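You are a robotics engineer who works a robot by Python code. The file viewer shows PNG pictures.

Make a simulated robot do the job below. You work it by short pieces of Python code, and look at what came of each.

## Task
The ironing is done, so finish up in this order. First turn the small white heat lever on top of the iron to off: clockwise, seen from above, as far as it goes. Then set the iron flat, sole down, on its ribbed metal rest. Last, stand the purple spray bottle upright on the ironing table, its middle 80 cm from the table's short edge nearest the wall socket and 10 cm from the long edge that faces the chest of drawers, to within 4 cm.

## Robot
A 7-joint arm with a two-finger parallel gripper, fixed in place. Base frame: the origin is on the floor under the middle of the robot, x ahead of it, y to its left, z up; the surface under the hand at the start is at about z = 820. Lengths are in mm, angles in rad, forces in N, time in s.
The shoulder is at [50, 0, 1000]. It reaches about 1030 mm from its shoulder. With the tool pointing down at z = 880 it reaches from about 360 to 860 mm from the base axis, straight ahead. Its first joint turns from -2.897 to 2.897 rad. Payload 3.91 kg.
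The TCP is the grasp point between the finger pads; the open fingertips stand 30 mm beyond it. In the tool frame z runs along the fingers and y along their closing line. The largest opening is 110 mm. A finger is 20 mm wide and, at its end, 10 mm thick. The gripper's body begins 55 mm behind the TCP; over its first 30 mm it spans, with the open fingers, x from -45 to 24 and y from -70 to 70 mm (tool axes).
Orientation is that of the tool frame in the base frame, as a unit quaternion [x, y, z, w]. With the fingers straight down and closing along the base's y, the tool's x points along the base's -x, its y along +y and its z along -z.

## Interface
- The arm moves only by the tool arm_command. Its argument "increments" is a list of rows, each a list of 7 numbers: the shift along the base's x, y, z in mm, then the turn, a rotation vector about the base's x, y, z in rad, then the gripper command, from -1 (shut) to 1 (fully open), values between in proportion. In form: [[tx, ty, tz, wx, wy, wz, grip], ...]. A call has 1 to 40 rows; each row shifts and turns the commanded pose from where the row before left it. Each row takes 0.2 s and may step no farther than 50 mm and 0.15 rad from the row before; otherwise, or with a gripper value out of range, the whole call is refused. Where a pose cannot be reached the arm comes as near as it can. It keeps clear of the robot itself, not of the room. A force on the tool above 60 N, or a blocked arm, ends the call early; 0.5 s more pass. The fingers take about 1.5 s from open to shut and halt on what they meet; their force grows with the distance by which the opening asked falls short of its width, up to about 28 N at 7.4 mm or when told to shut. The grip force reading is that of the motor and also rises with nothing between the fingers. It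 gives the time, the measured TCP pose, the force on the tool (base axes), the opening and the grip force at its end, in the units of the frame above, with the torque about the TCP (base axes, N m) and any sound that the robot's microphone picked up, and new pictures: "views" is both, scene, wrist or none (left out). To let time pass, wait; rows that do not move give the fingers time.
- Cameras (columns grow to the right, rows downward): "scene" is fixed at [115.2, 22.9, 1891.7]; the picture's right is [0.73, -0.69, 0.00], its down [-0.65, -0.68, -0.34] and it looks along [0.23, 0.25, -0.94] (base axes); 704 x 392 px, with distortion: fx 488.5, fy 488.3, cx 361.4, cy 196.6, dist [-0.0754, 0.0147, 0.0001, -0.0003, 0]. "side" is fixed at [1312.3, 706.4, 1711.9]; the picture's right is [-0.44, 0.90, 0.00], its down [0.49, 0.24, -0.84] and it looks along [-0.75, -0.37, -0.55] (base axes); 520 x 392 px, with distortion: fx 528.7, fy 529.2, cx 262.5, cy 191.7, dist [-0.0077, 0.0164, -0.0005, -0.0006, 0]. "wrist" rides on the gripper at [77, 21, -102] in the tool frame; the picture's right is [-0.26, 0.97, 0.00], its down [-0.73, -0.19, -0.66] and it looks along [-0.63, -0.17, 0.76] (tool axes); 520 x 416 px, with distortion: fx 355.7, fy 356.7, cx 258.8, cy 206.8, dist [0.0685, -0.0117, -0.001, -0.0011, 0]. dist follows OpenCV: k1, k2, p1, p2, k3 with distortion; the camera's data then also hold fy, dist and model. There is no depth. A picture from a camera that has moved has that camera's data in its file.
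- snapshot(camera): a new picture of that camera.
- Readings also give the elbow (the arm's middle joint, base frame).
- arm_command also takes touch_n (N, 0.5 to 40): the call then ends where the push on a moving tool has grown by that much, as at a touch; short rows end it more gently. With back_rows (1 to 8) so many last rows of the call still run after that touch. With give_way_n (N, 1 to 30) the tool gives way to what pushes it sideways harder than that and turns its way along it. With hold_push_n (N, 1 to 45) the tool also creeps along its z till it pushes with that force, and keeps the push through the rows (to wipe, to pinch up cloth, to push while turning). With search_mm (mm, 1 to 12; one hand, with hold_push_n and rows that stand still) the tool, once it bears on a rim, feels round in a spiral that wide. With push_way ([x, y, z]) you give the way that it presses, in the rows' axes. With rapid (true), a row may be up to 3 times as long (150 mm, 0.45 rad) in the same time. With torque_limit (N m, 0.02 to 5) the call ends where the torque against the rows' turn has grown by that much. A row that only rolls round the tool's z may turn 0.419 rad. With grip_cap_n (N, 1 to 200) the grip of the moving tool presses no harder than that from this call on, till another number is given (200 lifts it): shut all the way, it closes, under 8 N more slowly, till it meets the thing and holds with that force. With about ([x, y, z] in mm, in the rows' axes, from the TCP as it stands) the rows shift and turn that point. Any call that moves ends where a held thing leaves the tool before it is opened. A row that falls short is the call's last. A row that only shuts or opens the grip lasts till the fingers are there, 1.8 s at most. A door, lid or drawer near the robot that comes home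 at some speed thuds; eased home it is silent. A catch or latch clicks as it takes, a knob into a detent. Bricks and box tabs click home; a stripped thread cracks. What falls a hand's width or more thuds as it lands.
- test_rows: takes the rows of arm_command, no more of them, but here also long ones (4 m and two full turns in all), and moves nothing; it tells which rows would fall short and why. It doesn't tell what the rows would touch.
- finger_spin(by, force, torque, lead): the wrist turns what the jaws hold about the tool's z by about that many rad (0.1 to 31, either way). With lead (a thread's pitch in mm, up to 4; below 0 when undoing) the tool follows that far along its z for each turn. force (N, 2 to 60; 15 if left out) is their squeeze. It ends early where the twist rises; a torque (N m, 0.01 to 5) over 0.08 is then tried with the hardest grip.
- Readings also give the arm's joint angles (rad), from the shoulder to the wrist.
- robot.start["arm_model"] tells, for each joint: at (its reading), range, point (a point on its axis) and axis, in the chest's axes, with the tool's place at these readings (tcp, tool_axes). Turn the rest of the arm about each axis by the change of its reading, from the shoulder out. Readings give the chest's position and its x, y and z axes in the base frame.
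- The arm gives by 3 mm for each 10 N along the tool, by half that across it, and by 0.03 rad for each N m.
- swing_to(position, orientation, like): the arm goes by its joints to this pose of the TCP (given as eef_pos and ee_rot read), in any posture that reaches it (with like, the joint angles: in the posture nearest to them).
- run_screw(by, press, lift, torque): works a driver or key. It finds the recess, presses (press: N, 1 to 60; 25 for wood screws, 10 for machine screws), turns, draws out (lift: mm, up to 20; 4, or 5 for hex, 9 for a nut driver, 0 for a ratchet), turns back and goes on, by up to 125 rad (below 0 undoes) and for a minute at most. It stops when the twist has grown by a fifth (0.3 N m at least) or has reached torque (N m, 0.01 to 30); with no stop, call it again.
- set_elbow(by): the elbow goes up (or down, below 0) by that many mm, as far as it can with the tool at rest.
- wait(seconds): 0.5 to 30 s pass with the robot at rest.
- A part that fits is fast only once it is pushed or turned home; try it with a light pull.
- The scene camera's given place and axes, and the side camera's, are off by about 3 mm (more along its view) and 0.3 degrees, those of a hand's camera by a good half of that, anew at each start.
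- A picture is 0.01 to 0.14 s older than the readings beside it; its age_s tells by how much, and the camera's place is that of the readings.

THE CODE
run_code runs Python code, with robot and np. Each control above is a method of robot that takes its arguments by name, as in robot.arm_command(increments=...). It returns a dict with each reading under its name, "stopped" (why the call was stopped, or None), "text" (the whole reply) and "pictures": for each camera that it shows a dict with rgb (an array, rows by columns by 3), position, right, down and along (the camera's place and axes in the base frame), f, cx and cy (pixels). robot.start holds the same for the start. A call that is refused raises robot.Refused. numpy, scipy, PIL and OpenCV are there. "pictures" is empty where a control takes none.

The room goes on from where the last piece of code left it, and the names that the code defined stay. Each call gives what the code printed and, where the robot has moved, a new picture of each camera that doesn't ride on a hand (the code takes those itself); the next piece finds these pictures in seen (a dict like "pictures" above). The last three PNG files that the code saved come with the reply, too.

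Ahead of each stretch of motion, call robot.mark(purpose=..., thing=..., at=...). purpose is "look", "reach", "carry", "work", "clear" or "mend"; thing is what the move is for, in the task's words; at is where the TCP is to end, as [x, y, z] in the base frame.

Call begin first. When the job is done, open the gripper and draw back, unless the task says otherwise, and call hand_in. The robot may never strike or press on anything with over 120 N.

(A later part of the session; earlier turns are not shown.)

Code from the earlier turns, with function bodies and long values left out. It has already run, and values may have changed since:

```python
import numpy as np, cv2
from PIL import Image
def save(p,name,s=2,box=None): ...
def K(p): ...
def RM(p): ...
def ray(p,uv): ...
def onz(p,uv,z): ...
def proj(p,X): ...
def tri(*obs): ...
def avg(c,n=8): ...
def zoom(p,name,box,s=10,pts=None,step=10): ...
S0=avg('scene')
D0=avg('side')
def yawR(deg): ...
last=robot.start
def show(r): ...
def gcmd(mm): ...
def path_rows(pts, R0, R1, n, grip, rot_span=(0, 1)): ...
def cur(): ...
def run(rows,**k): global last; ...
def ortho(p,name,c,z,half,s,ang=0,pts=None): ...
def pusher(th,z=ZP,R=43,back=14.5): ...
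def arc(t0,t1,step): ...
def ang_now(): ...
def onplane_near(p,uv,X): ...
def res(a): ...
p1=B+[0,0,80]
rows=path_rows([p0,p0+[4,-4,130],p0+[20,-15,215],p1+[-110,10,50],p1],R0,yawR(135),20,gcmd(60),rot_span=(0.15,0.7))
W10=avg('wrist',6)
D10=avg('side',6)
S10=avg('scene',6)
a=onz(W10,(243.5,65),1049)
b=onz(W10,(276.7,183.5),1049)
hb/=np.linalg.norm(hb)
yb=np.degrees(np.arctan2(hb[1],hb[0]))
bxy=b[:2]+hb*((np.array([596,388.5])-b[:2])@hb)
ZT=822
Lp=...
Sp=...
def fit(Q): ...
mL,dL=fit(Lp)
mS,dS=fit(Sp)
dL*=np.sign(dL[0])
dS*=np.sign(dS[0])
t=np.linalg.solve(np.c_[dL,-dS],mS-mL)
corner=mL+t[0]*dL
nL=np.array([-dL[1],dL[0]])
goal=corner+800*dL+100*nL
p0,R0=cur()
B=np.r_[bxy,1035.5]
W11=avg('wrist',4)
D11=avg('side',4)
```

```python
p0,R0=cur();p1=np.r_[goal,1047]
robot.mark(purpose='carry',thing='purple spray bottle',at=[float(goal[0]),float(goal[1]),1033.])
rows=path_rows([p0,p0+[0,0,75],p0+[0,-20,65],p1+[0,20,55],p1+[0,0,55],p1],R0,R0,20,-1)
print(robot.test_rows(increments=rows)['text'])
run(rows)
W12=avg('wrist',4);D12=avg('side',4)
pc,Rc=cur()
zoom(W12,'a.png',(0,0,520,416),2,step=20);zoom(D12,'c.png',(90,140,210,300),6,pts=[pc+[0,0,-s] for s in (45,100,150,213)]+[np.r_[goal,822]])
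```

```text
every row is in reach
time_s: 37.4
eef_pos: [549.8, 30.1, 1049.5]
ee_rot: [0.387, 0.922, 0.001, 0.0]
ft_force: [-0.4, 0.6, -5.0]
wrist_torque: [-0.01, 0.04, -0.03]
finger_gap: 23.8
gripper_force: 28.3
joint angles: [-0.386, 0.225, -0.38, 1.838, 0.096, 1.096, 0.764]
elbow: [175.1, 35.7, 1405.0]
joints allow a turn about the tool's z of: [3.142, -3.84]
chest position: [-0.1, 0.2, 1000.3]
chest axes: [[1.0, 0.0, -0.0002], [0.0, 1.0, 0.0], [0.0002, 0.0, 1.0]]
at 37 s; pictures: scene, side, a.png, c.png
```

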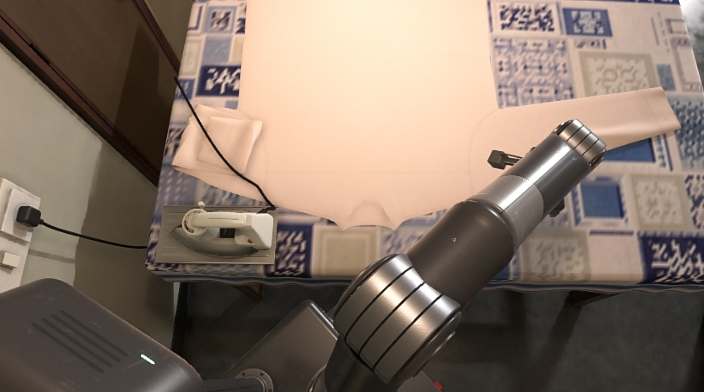

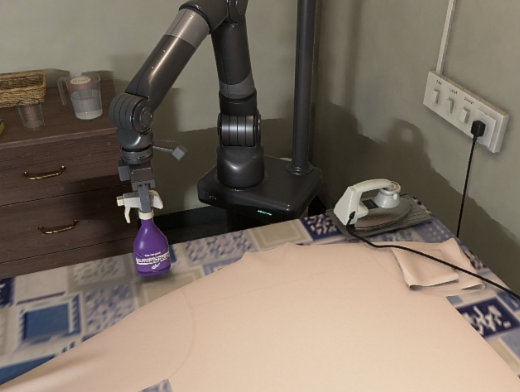

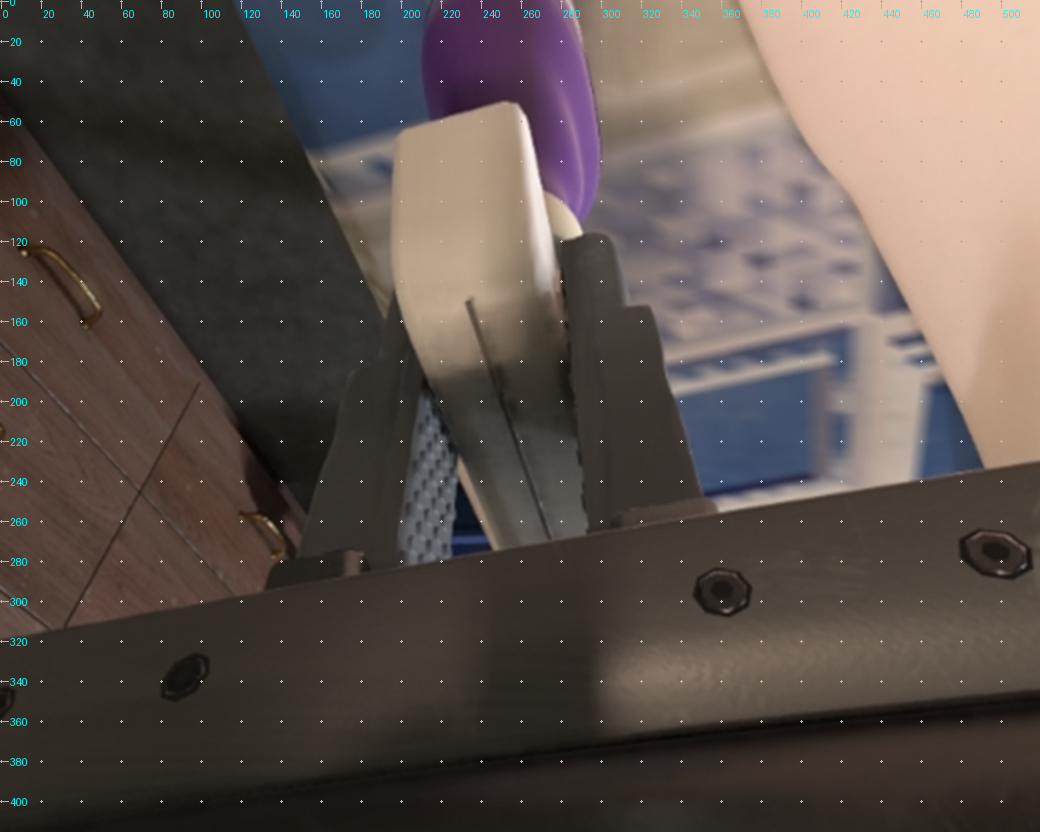

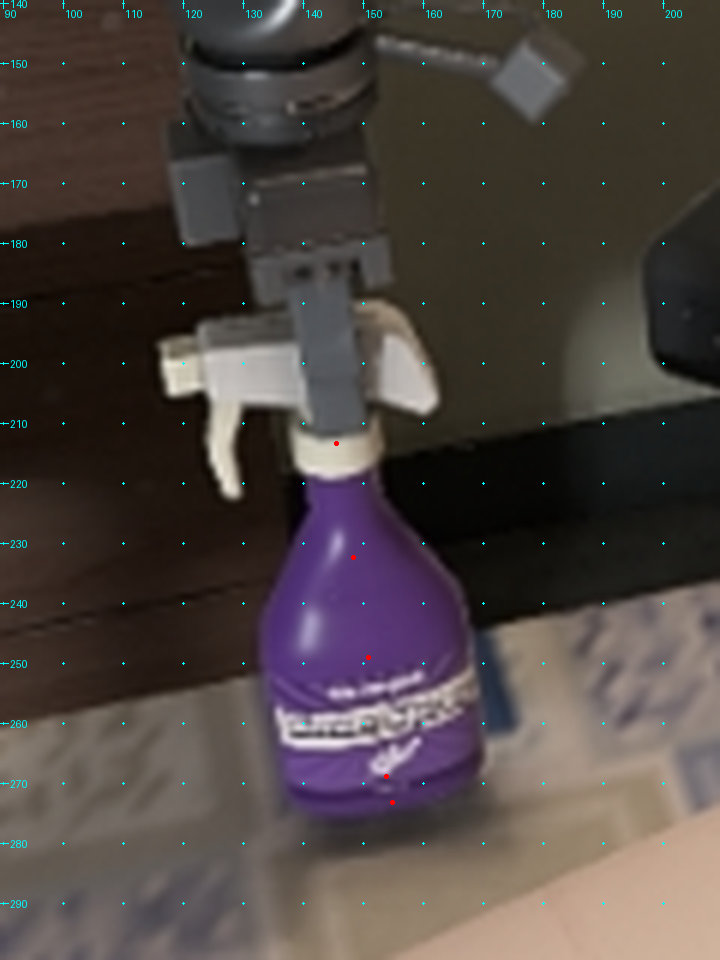

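```python
for uv in [(117,0),(160,93),(192,160)]:
    e=onz(W12,uv,820)[:2];print(e,(goal-e)@nL)
run([[0,0,-4,0,0,0,-1]]*3+[[0,0,-1.5,0,0,0,-1]]*8+[[0,0,-1.5,0,0,0,-1]],touch_n=4,back_rows=1)
D13=avg('side',4);pc,Rc=cur()
zoom(D13,'c.png',(90,140,210,300),6,pts=[pc+[0,0,-s] for s in (45,100,150,213)])
```

```text
[444.57094631 -17.14520242] 107.86297390115729
[498.58389658 -73.07469618] 109.47534303663173
[ 553.62008144 -128.1366174 ] 109.75108106350024
time_s: 39.5
eef_pos: [550.7, 29.1, 1033.1]
ee_rot: [0.387, 0.922, 0.001, 0.0]
ft_force: [-0.6, 0.4, -2.1]
wrist_torque: [-0.01, 0.12, -0.03]
finger_gap: 23.8
gripper_force: 28.0
joint angles: [-0.421, 0.246, -0.421, 1.855, 0.117, 1.063, 0.747]
elbow: [181.5, 40.7, 1399.0]
joints allow a turn about the tool's z of: [3.142, -3.84]
a touch in row 7; it went on from row 12
chest position: [-0.1, 0.2, 1000.3]
chest axes: [[1.0, 0.0, -0.0001], [0.0, 1.0, 0.0], [0.0001, 0.0, 1.0]]
at 40 s; pictures: scene, side, c.png
```

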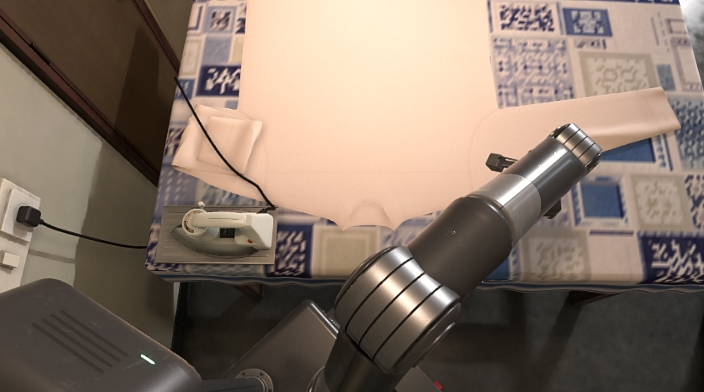

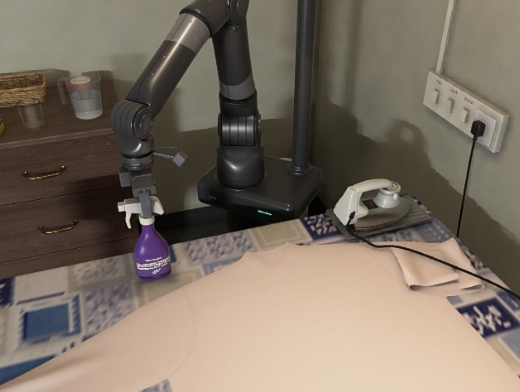

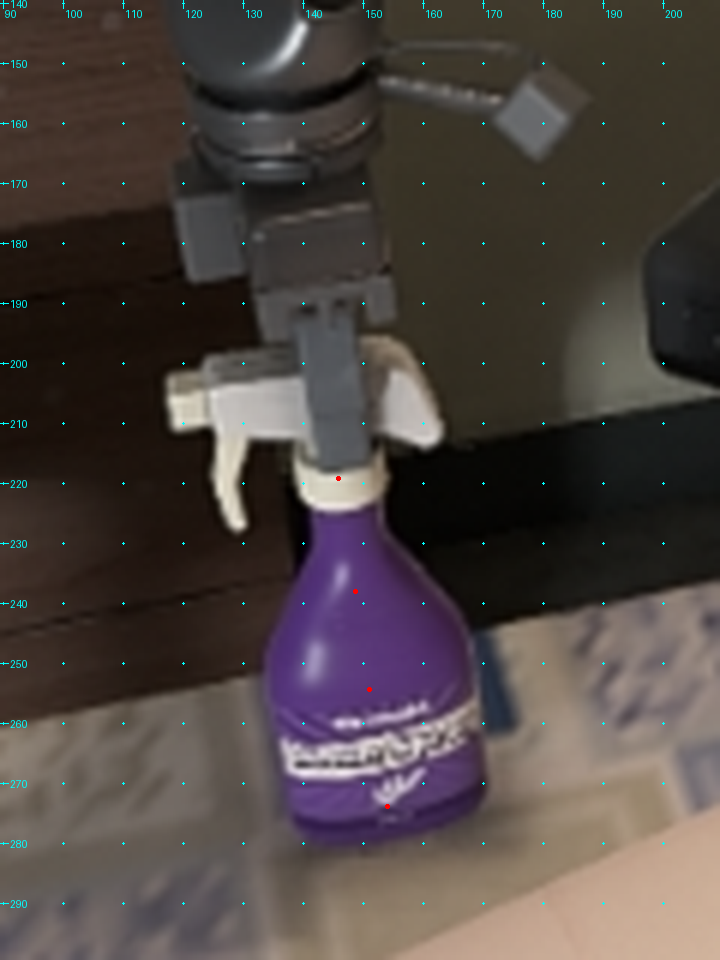

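```python
p0,R0=cur();p1=np.array([490,160,1170.])
robot.mark(purpose='clear',thing='purple spray bottle',at=[float(v) for v in p1])
run([[0,0,0,0,0,0,gcmd(64)]]+path_rows([p0,p0+[0,0,90],p0+[0,0,137],p1],R0,R0,11,1))
SF=avg('scene',8);DF=avg('side',8)
zoom(SF,'a.png',(455,165,575,255),10,pts=[np.r_[goal,822],np.r_[goal,988]]);zoom(DF,'c.png',(100,180,200,295),8,pts=[np.r_[goal,822],np.r_[goal,988]]);zoom(SF,'b.png',(130,170,320,290),6)
```

```text
time_s: 43.1
eef_pos: [489.6, 161.8, 1167.9]
ee_rot: [0.387, 0.922, 0.0, -0.001]
ft_force: [-0.8, -0.6, -0.7]
wrist_torque: [-0.04, -0.03, 0.01]
finger_gap: 110.0
gripper_force: 0.0
joint angles: [-0.613, 0.072, -0.276, 1.705, 0.021, 1.367, 1.127]
elbow: [113.9, 30.3, 1414.7]
joints allow a turn about the tool's z of: [1.92, -4.014]
chest position: [-0.2, 0.3, 1000.3]
chest axes: [[1.0, 0.0, 0.0], [0.0, 1.0, 0.0], [0.0, 0.0, 1.0]]
at 43 s; pictures: scene, side, a.png, c.png, b.png
```

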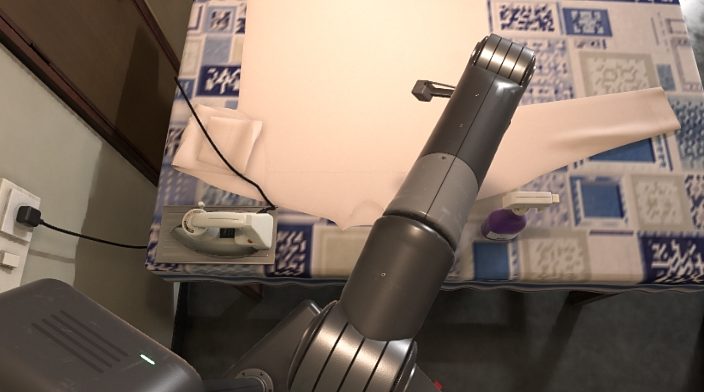

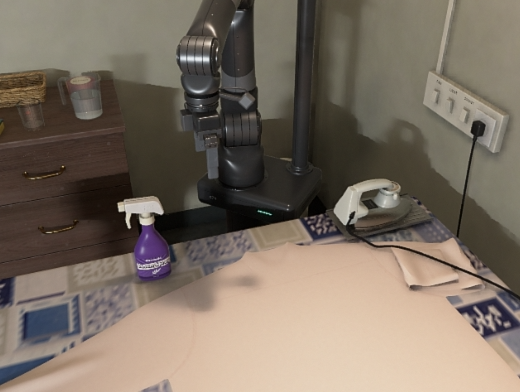

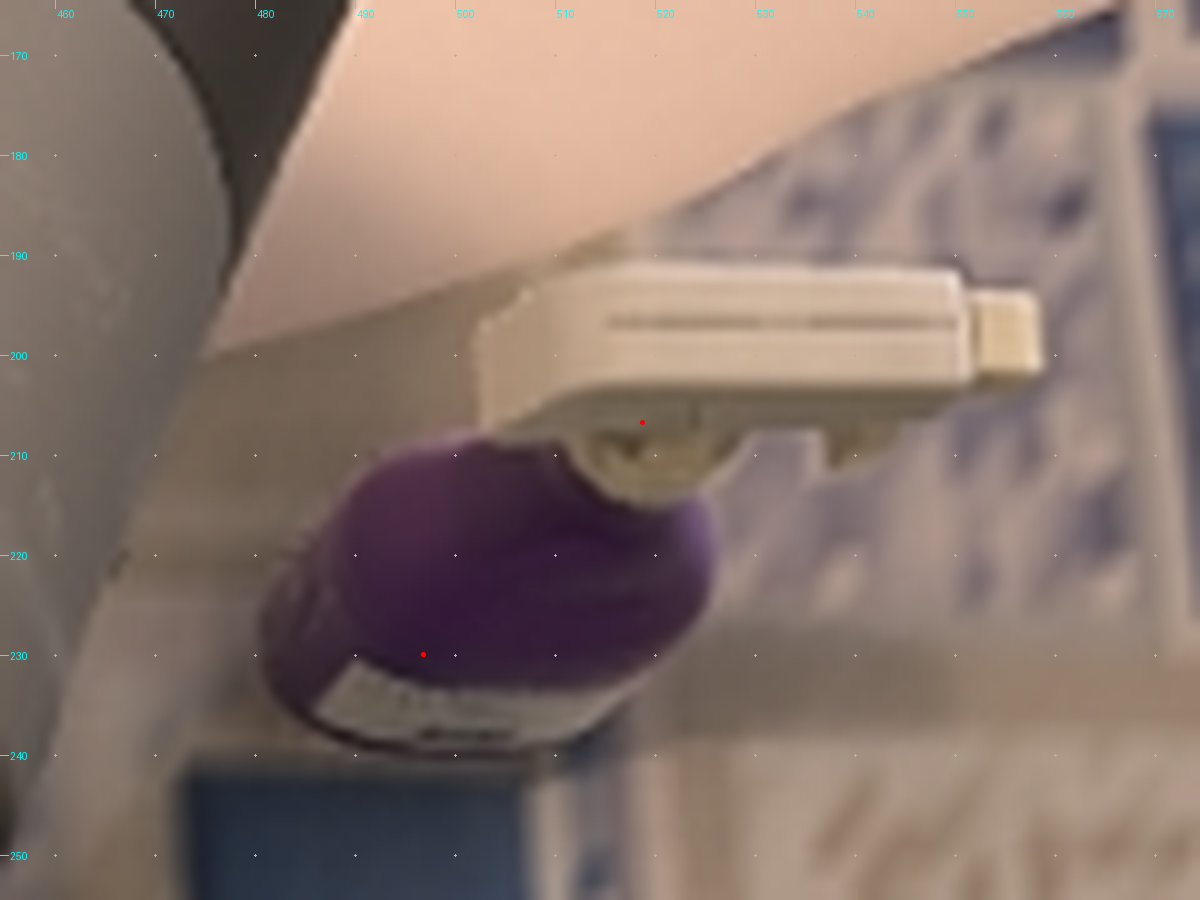

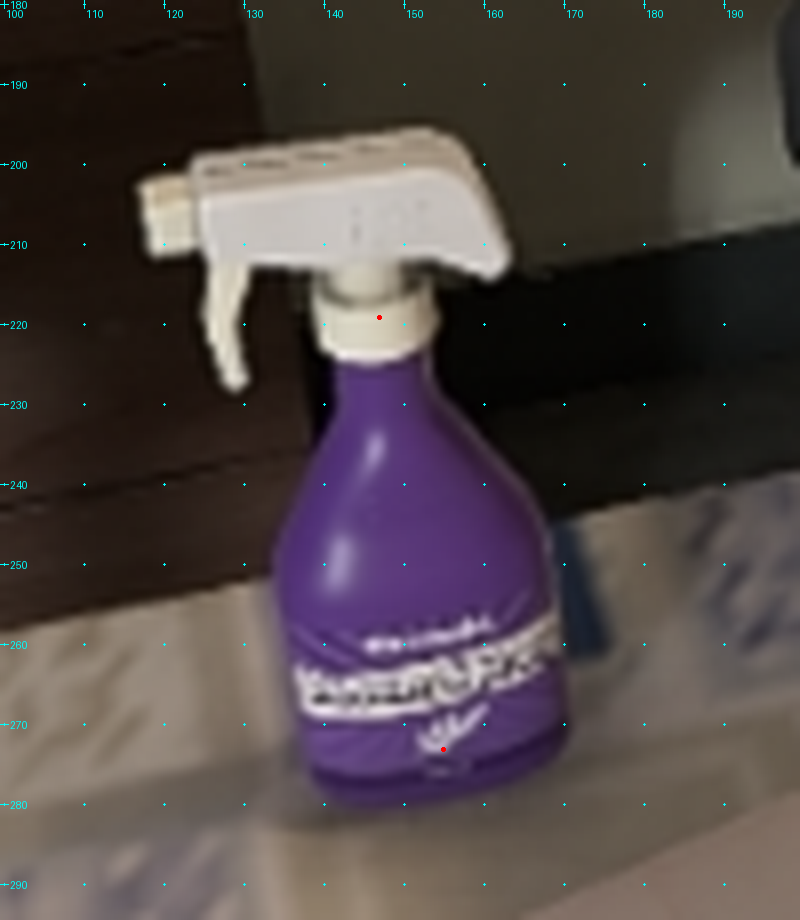

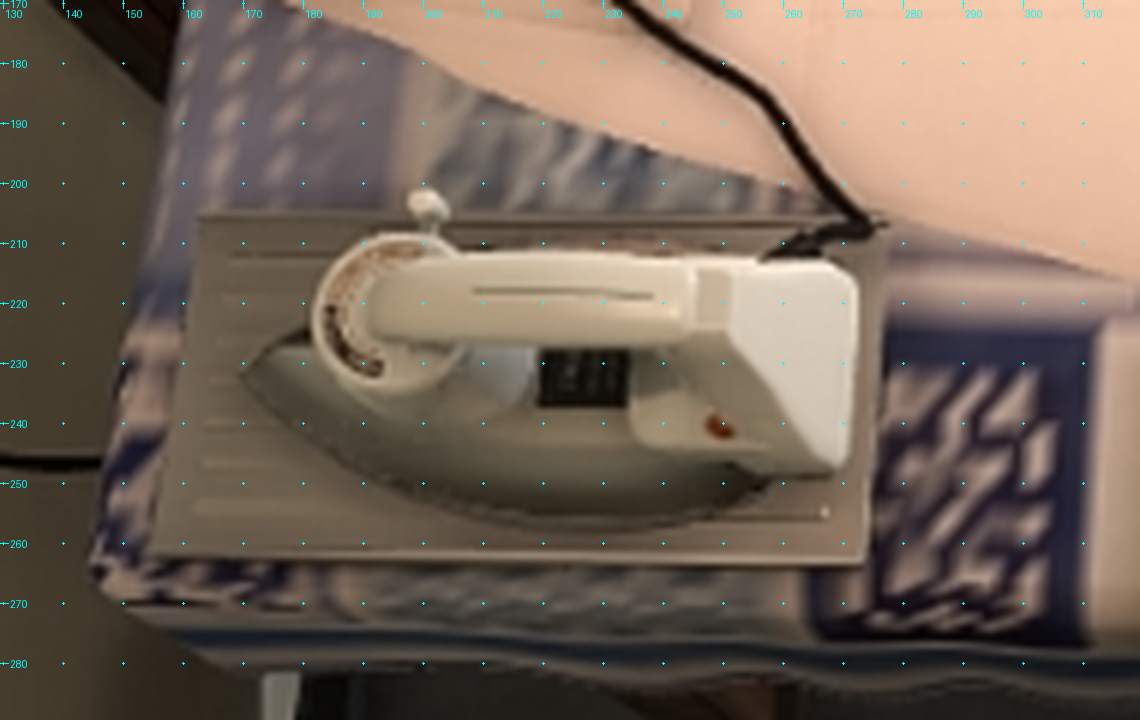

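```python
X,e=tri((SF,(520,207)),(DF,(146.3,218.8)));print(X,e,'from short edge',(X[:2]-corner)@dL,'from long edge',(X[:2]-corner)@nL)
print('head front',tri((SF,(550.5,196.7)),(DF,(124.5,201))))
print('peg',tri((SF,(200.3,203)),(DF,(395,194.5))),'groove',tri((SF,(208,218)),(DF,(380,180.5))))
Image.fromarray(np.vstack([S0['rgb'],SF['rgb']]).astype(np.uint8)).resize((1056,1176)).save('a.png')
Image.fromarray(np.hstack([D0['rgb'],DF['rgb']]).astype(np.uint8)).resize((1820,686)).save('b.png')
```

```text
[549.7  29.2 989.1] [0.5, 0.5] from short edge 801.57282600553 from long edge 99.10740742216416
head front (array([ 579.1,    1.6, 1048.2]), [0.4, 0.4])
peg (array([ 97.2, 500.3, 924.9]), [1.3, 1.3]) groove (array([ 89.1, 452.2, 950.7]), [2.7, 2.7])
at 43 s; pictures: a.png, b.png
```

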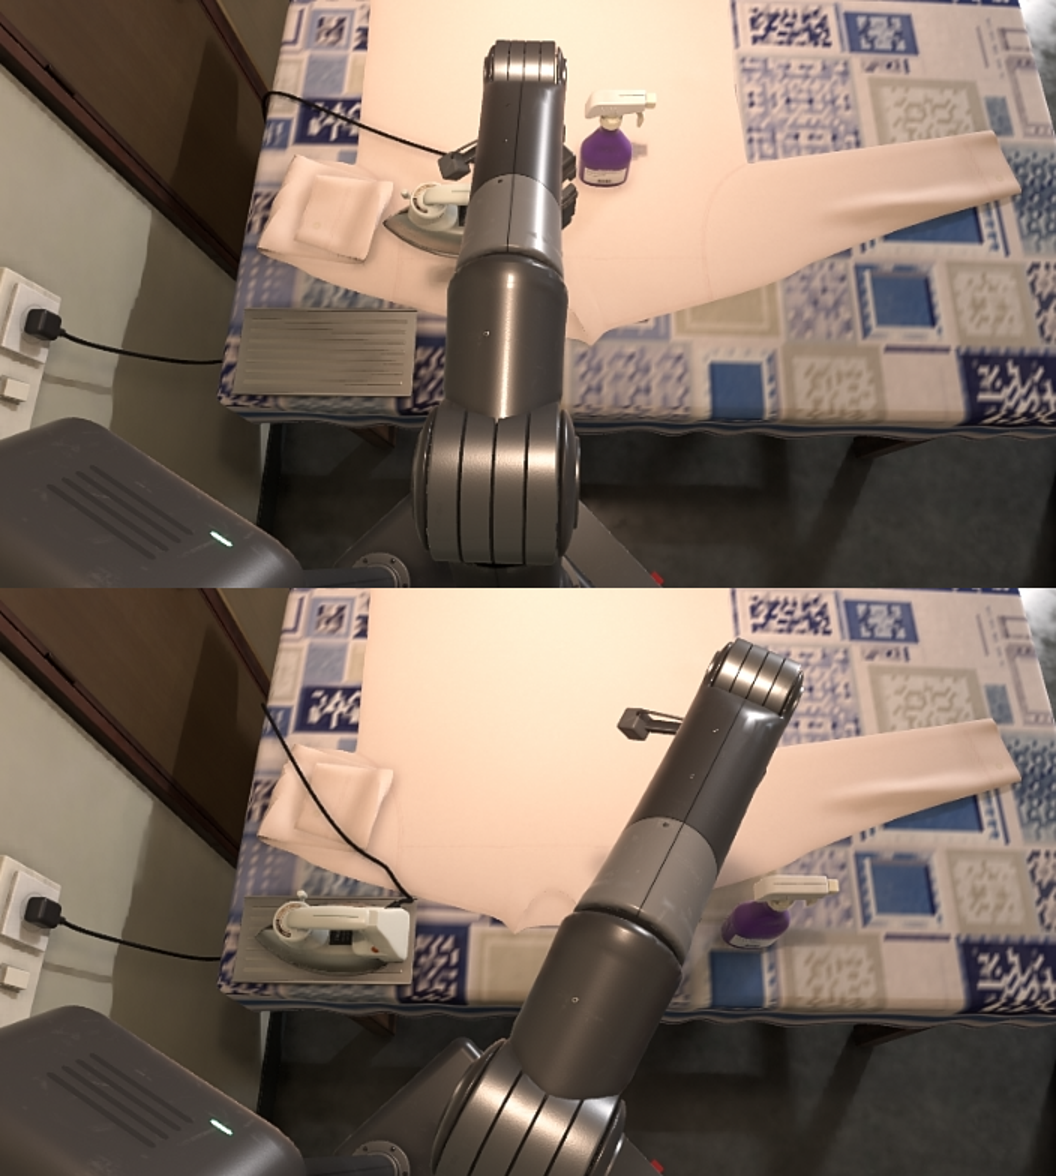

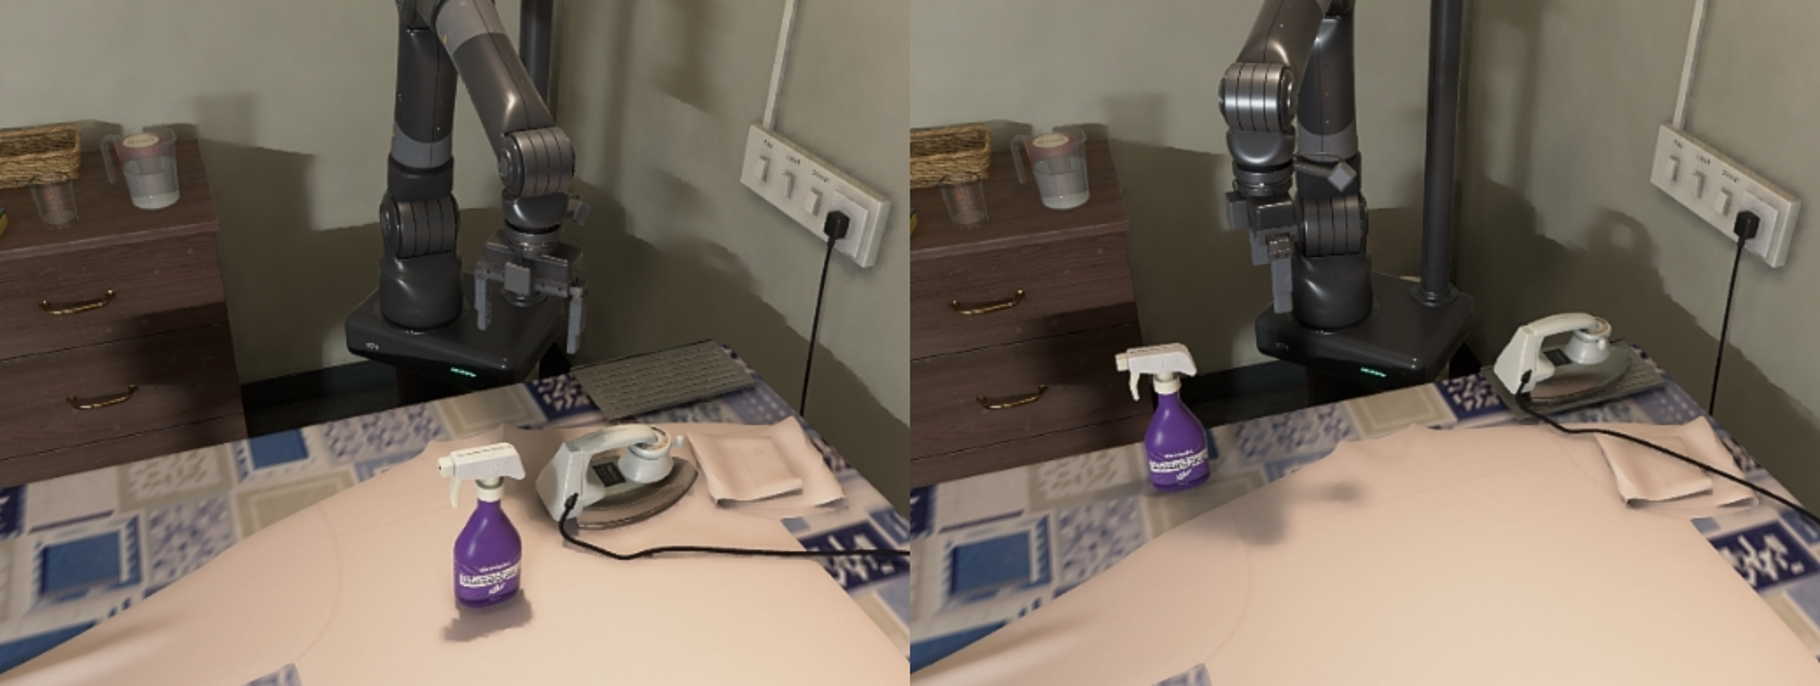

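Request:
hand_in()

```text
Handed in.
```

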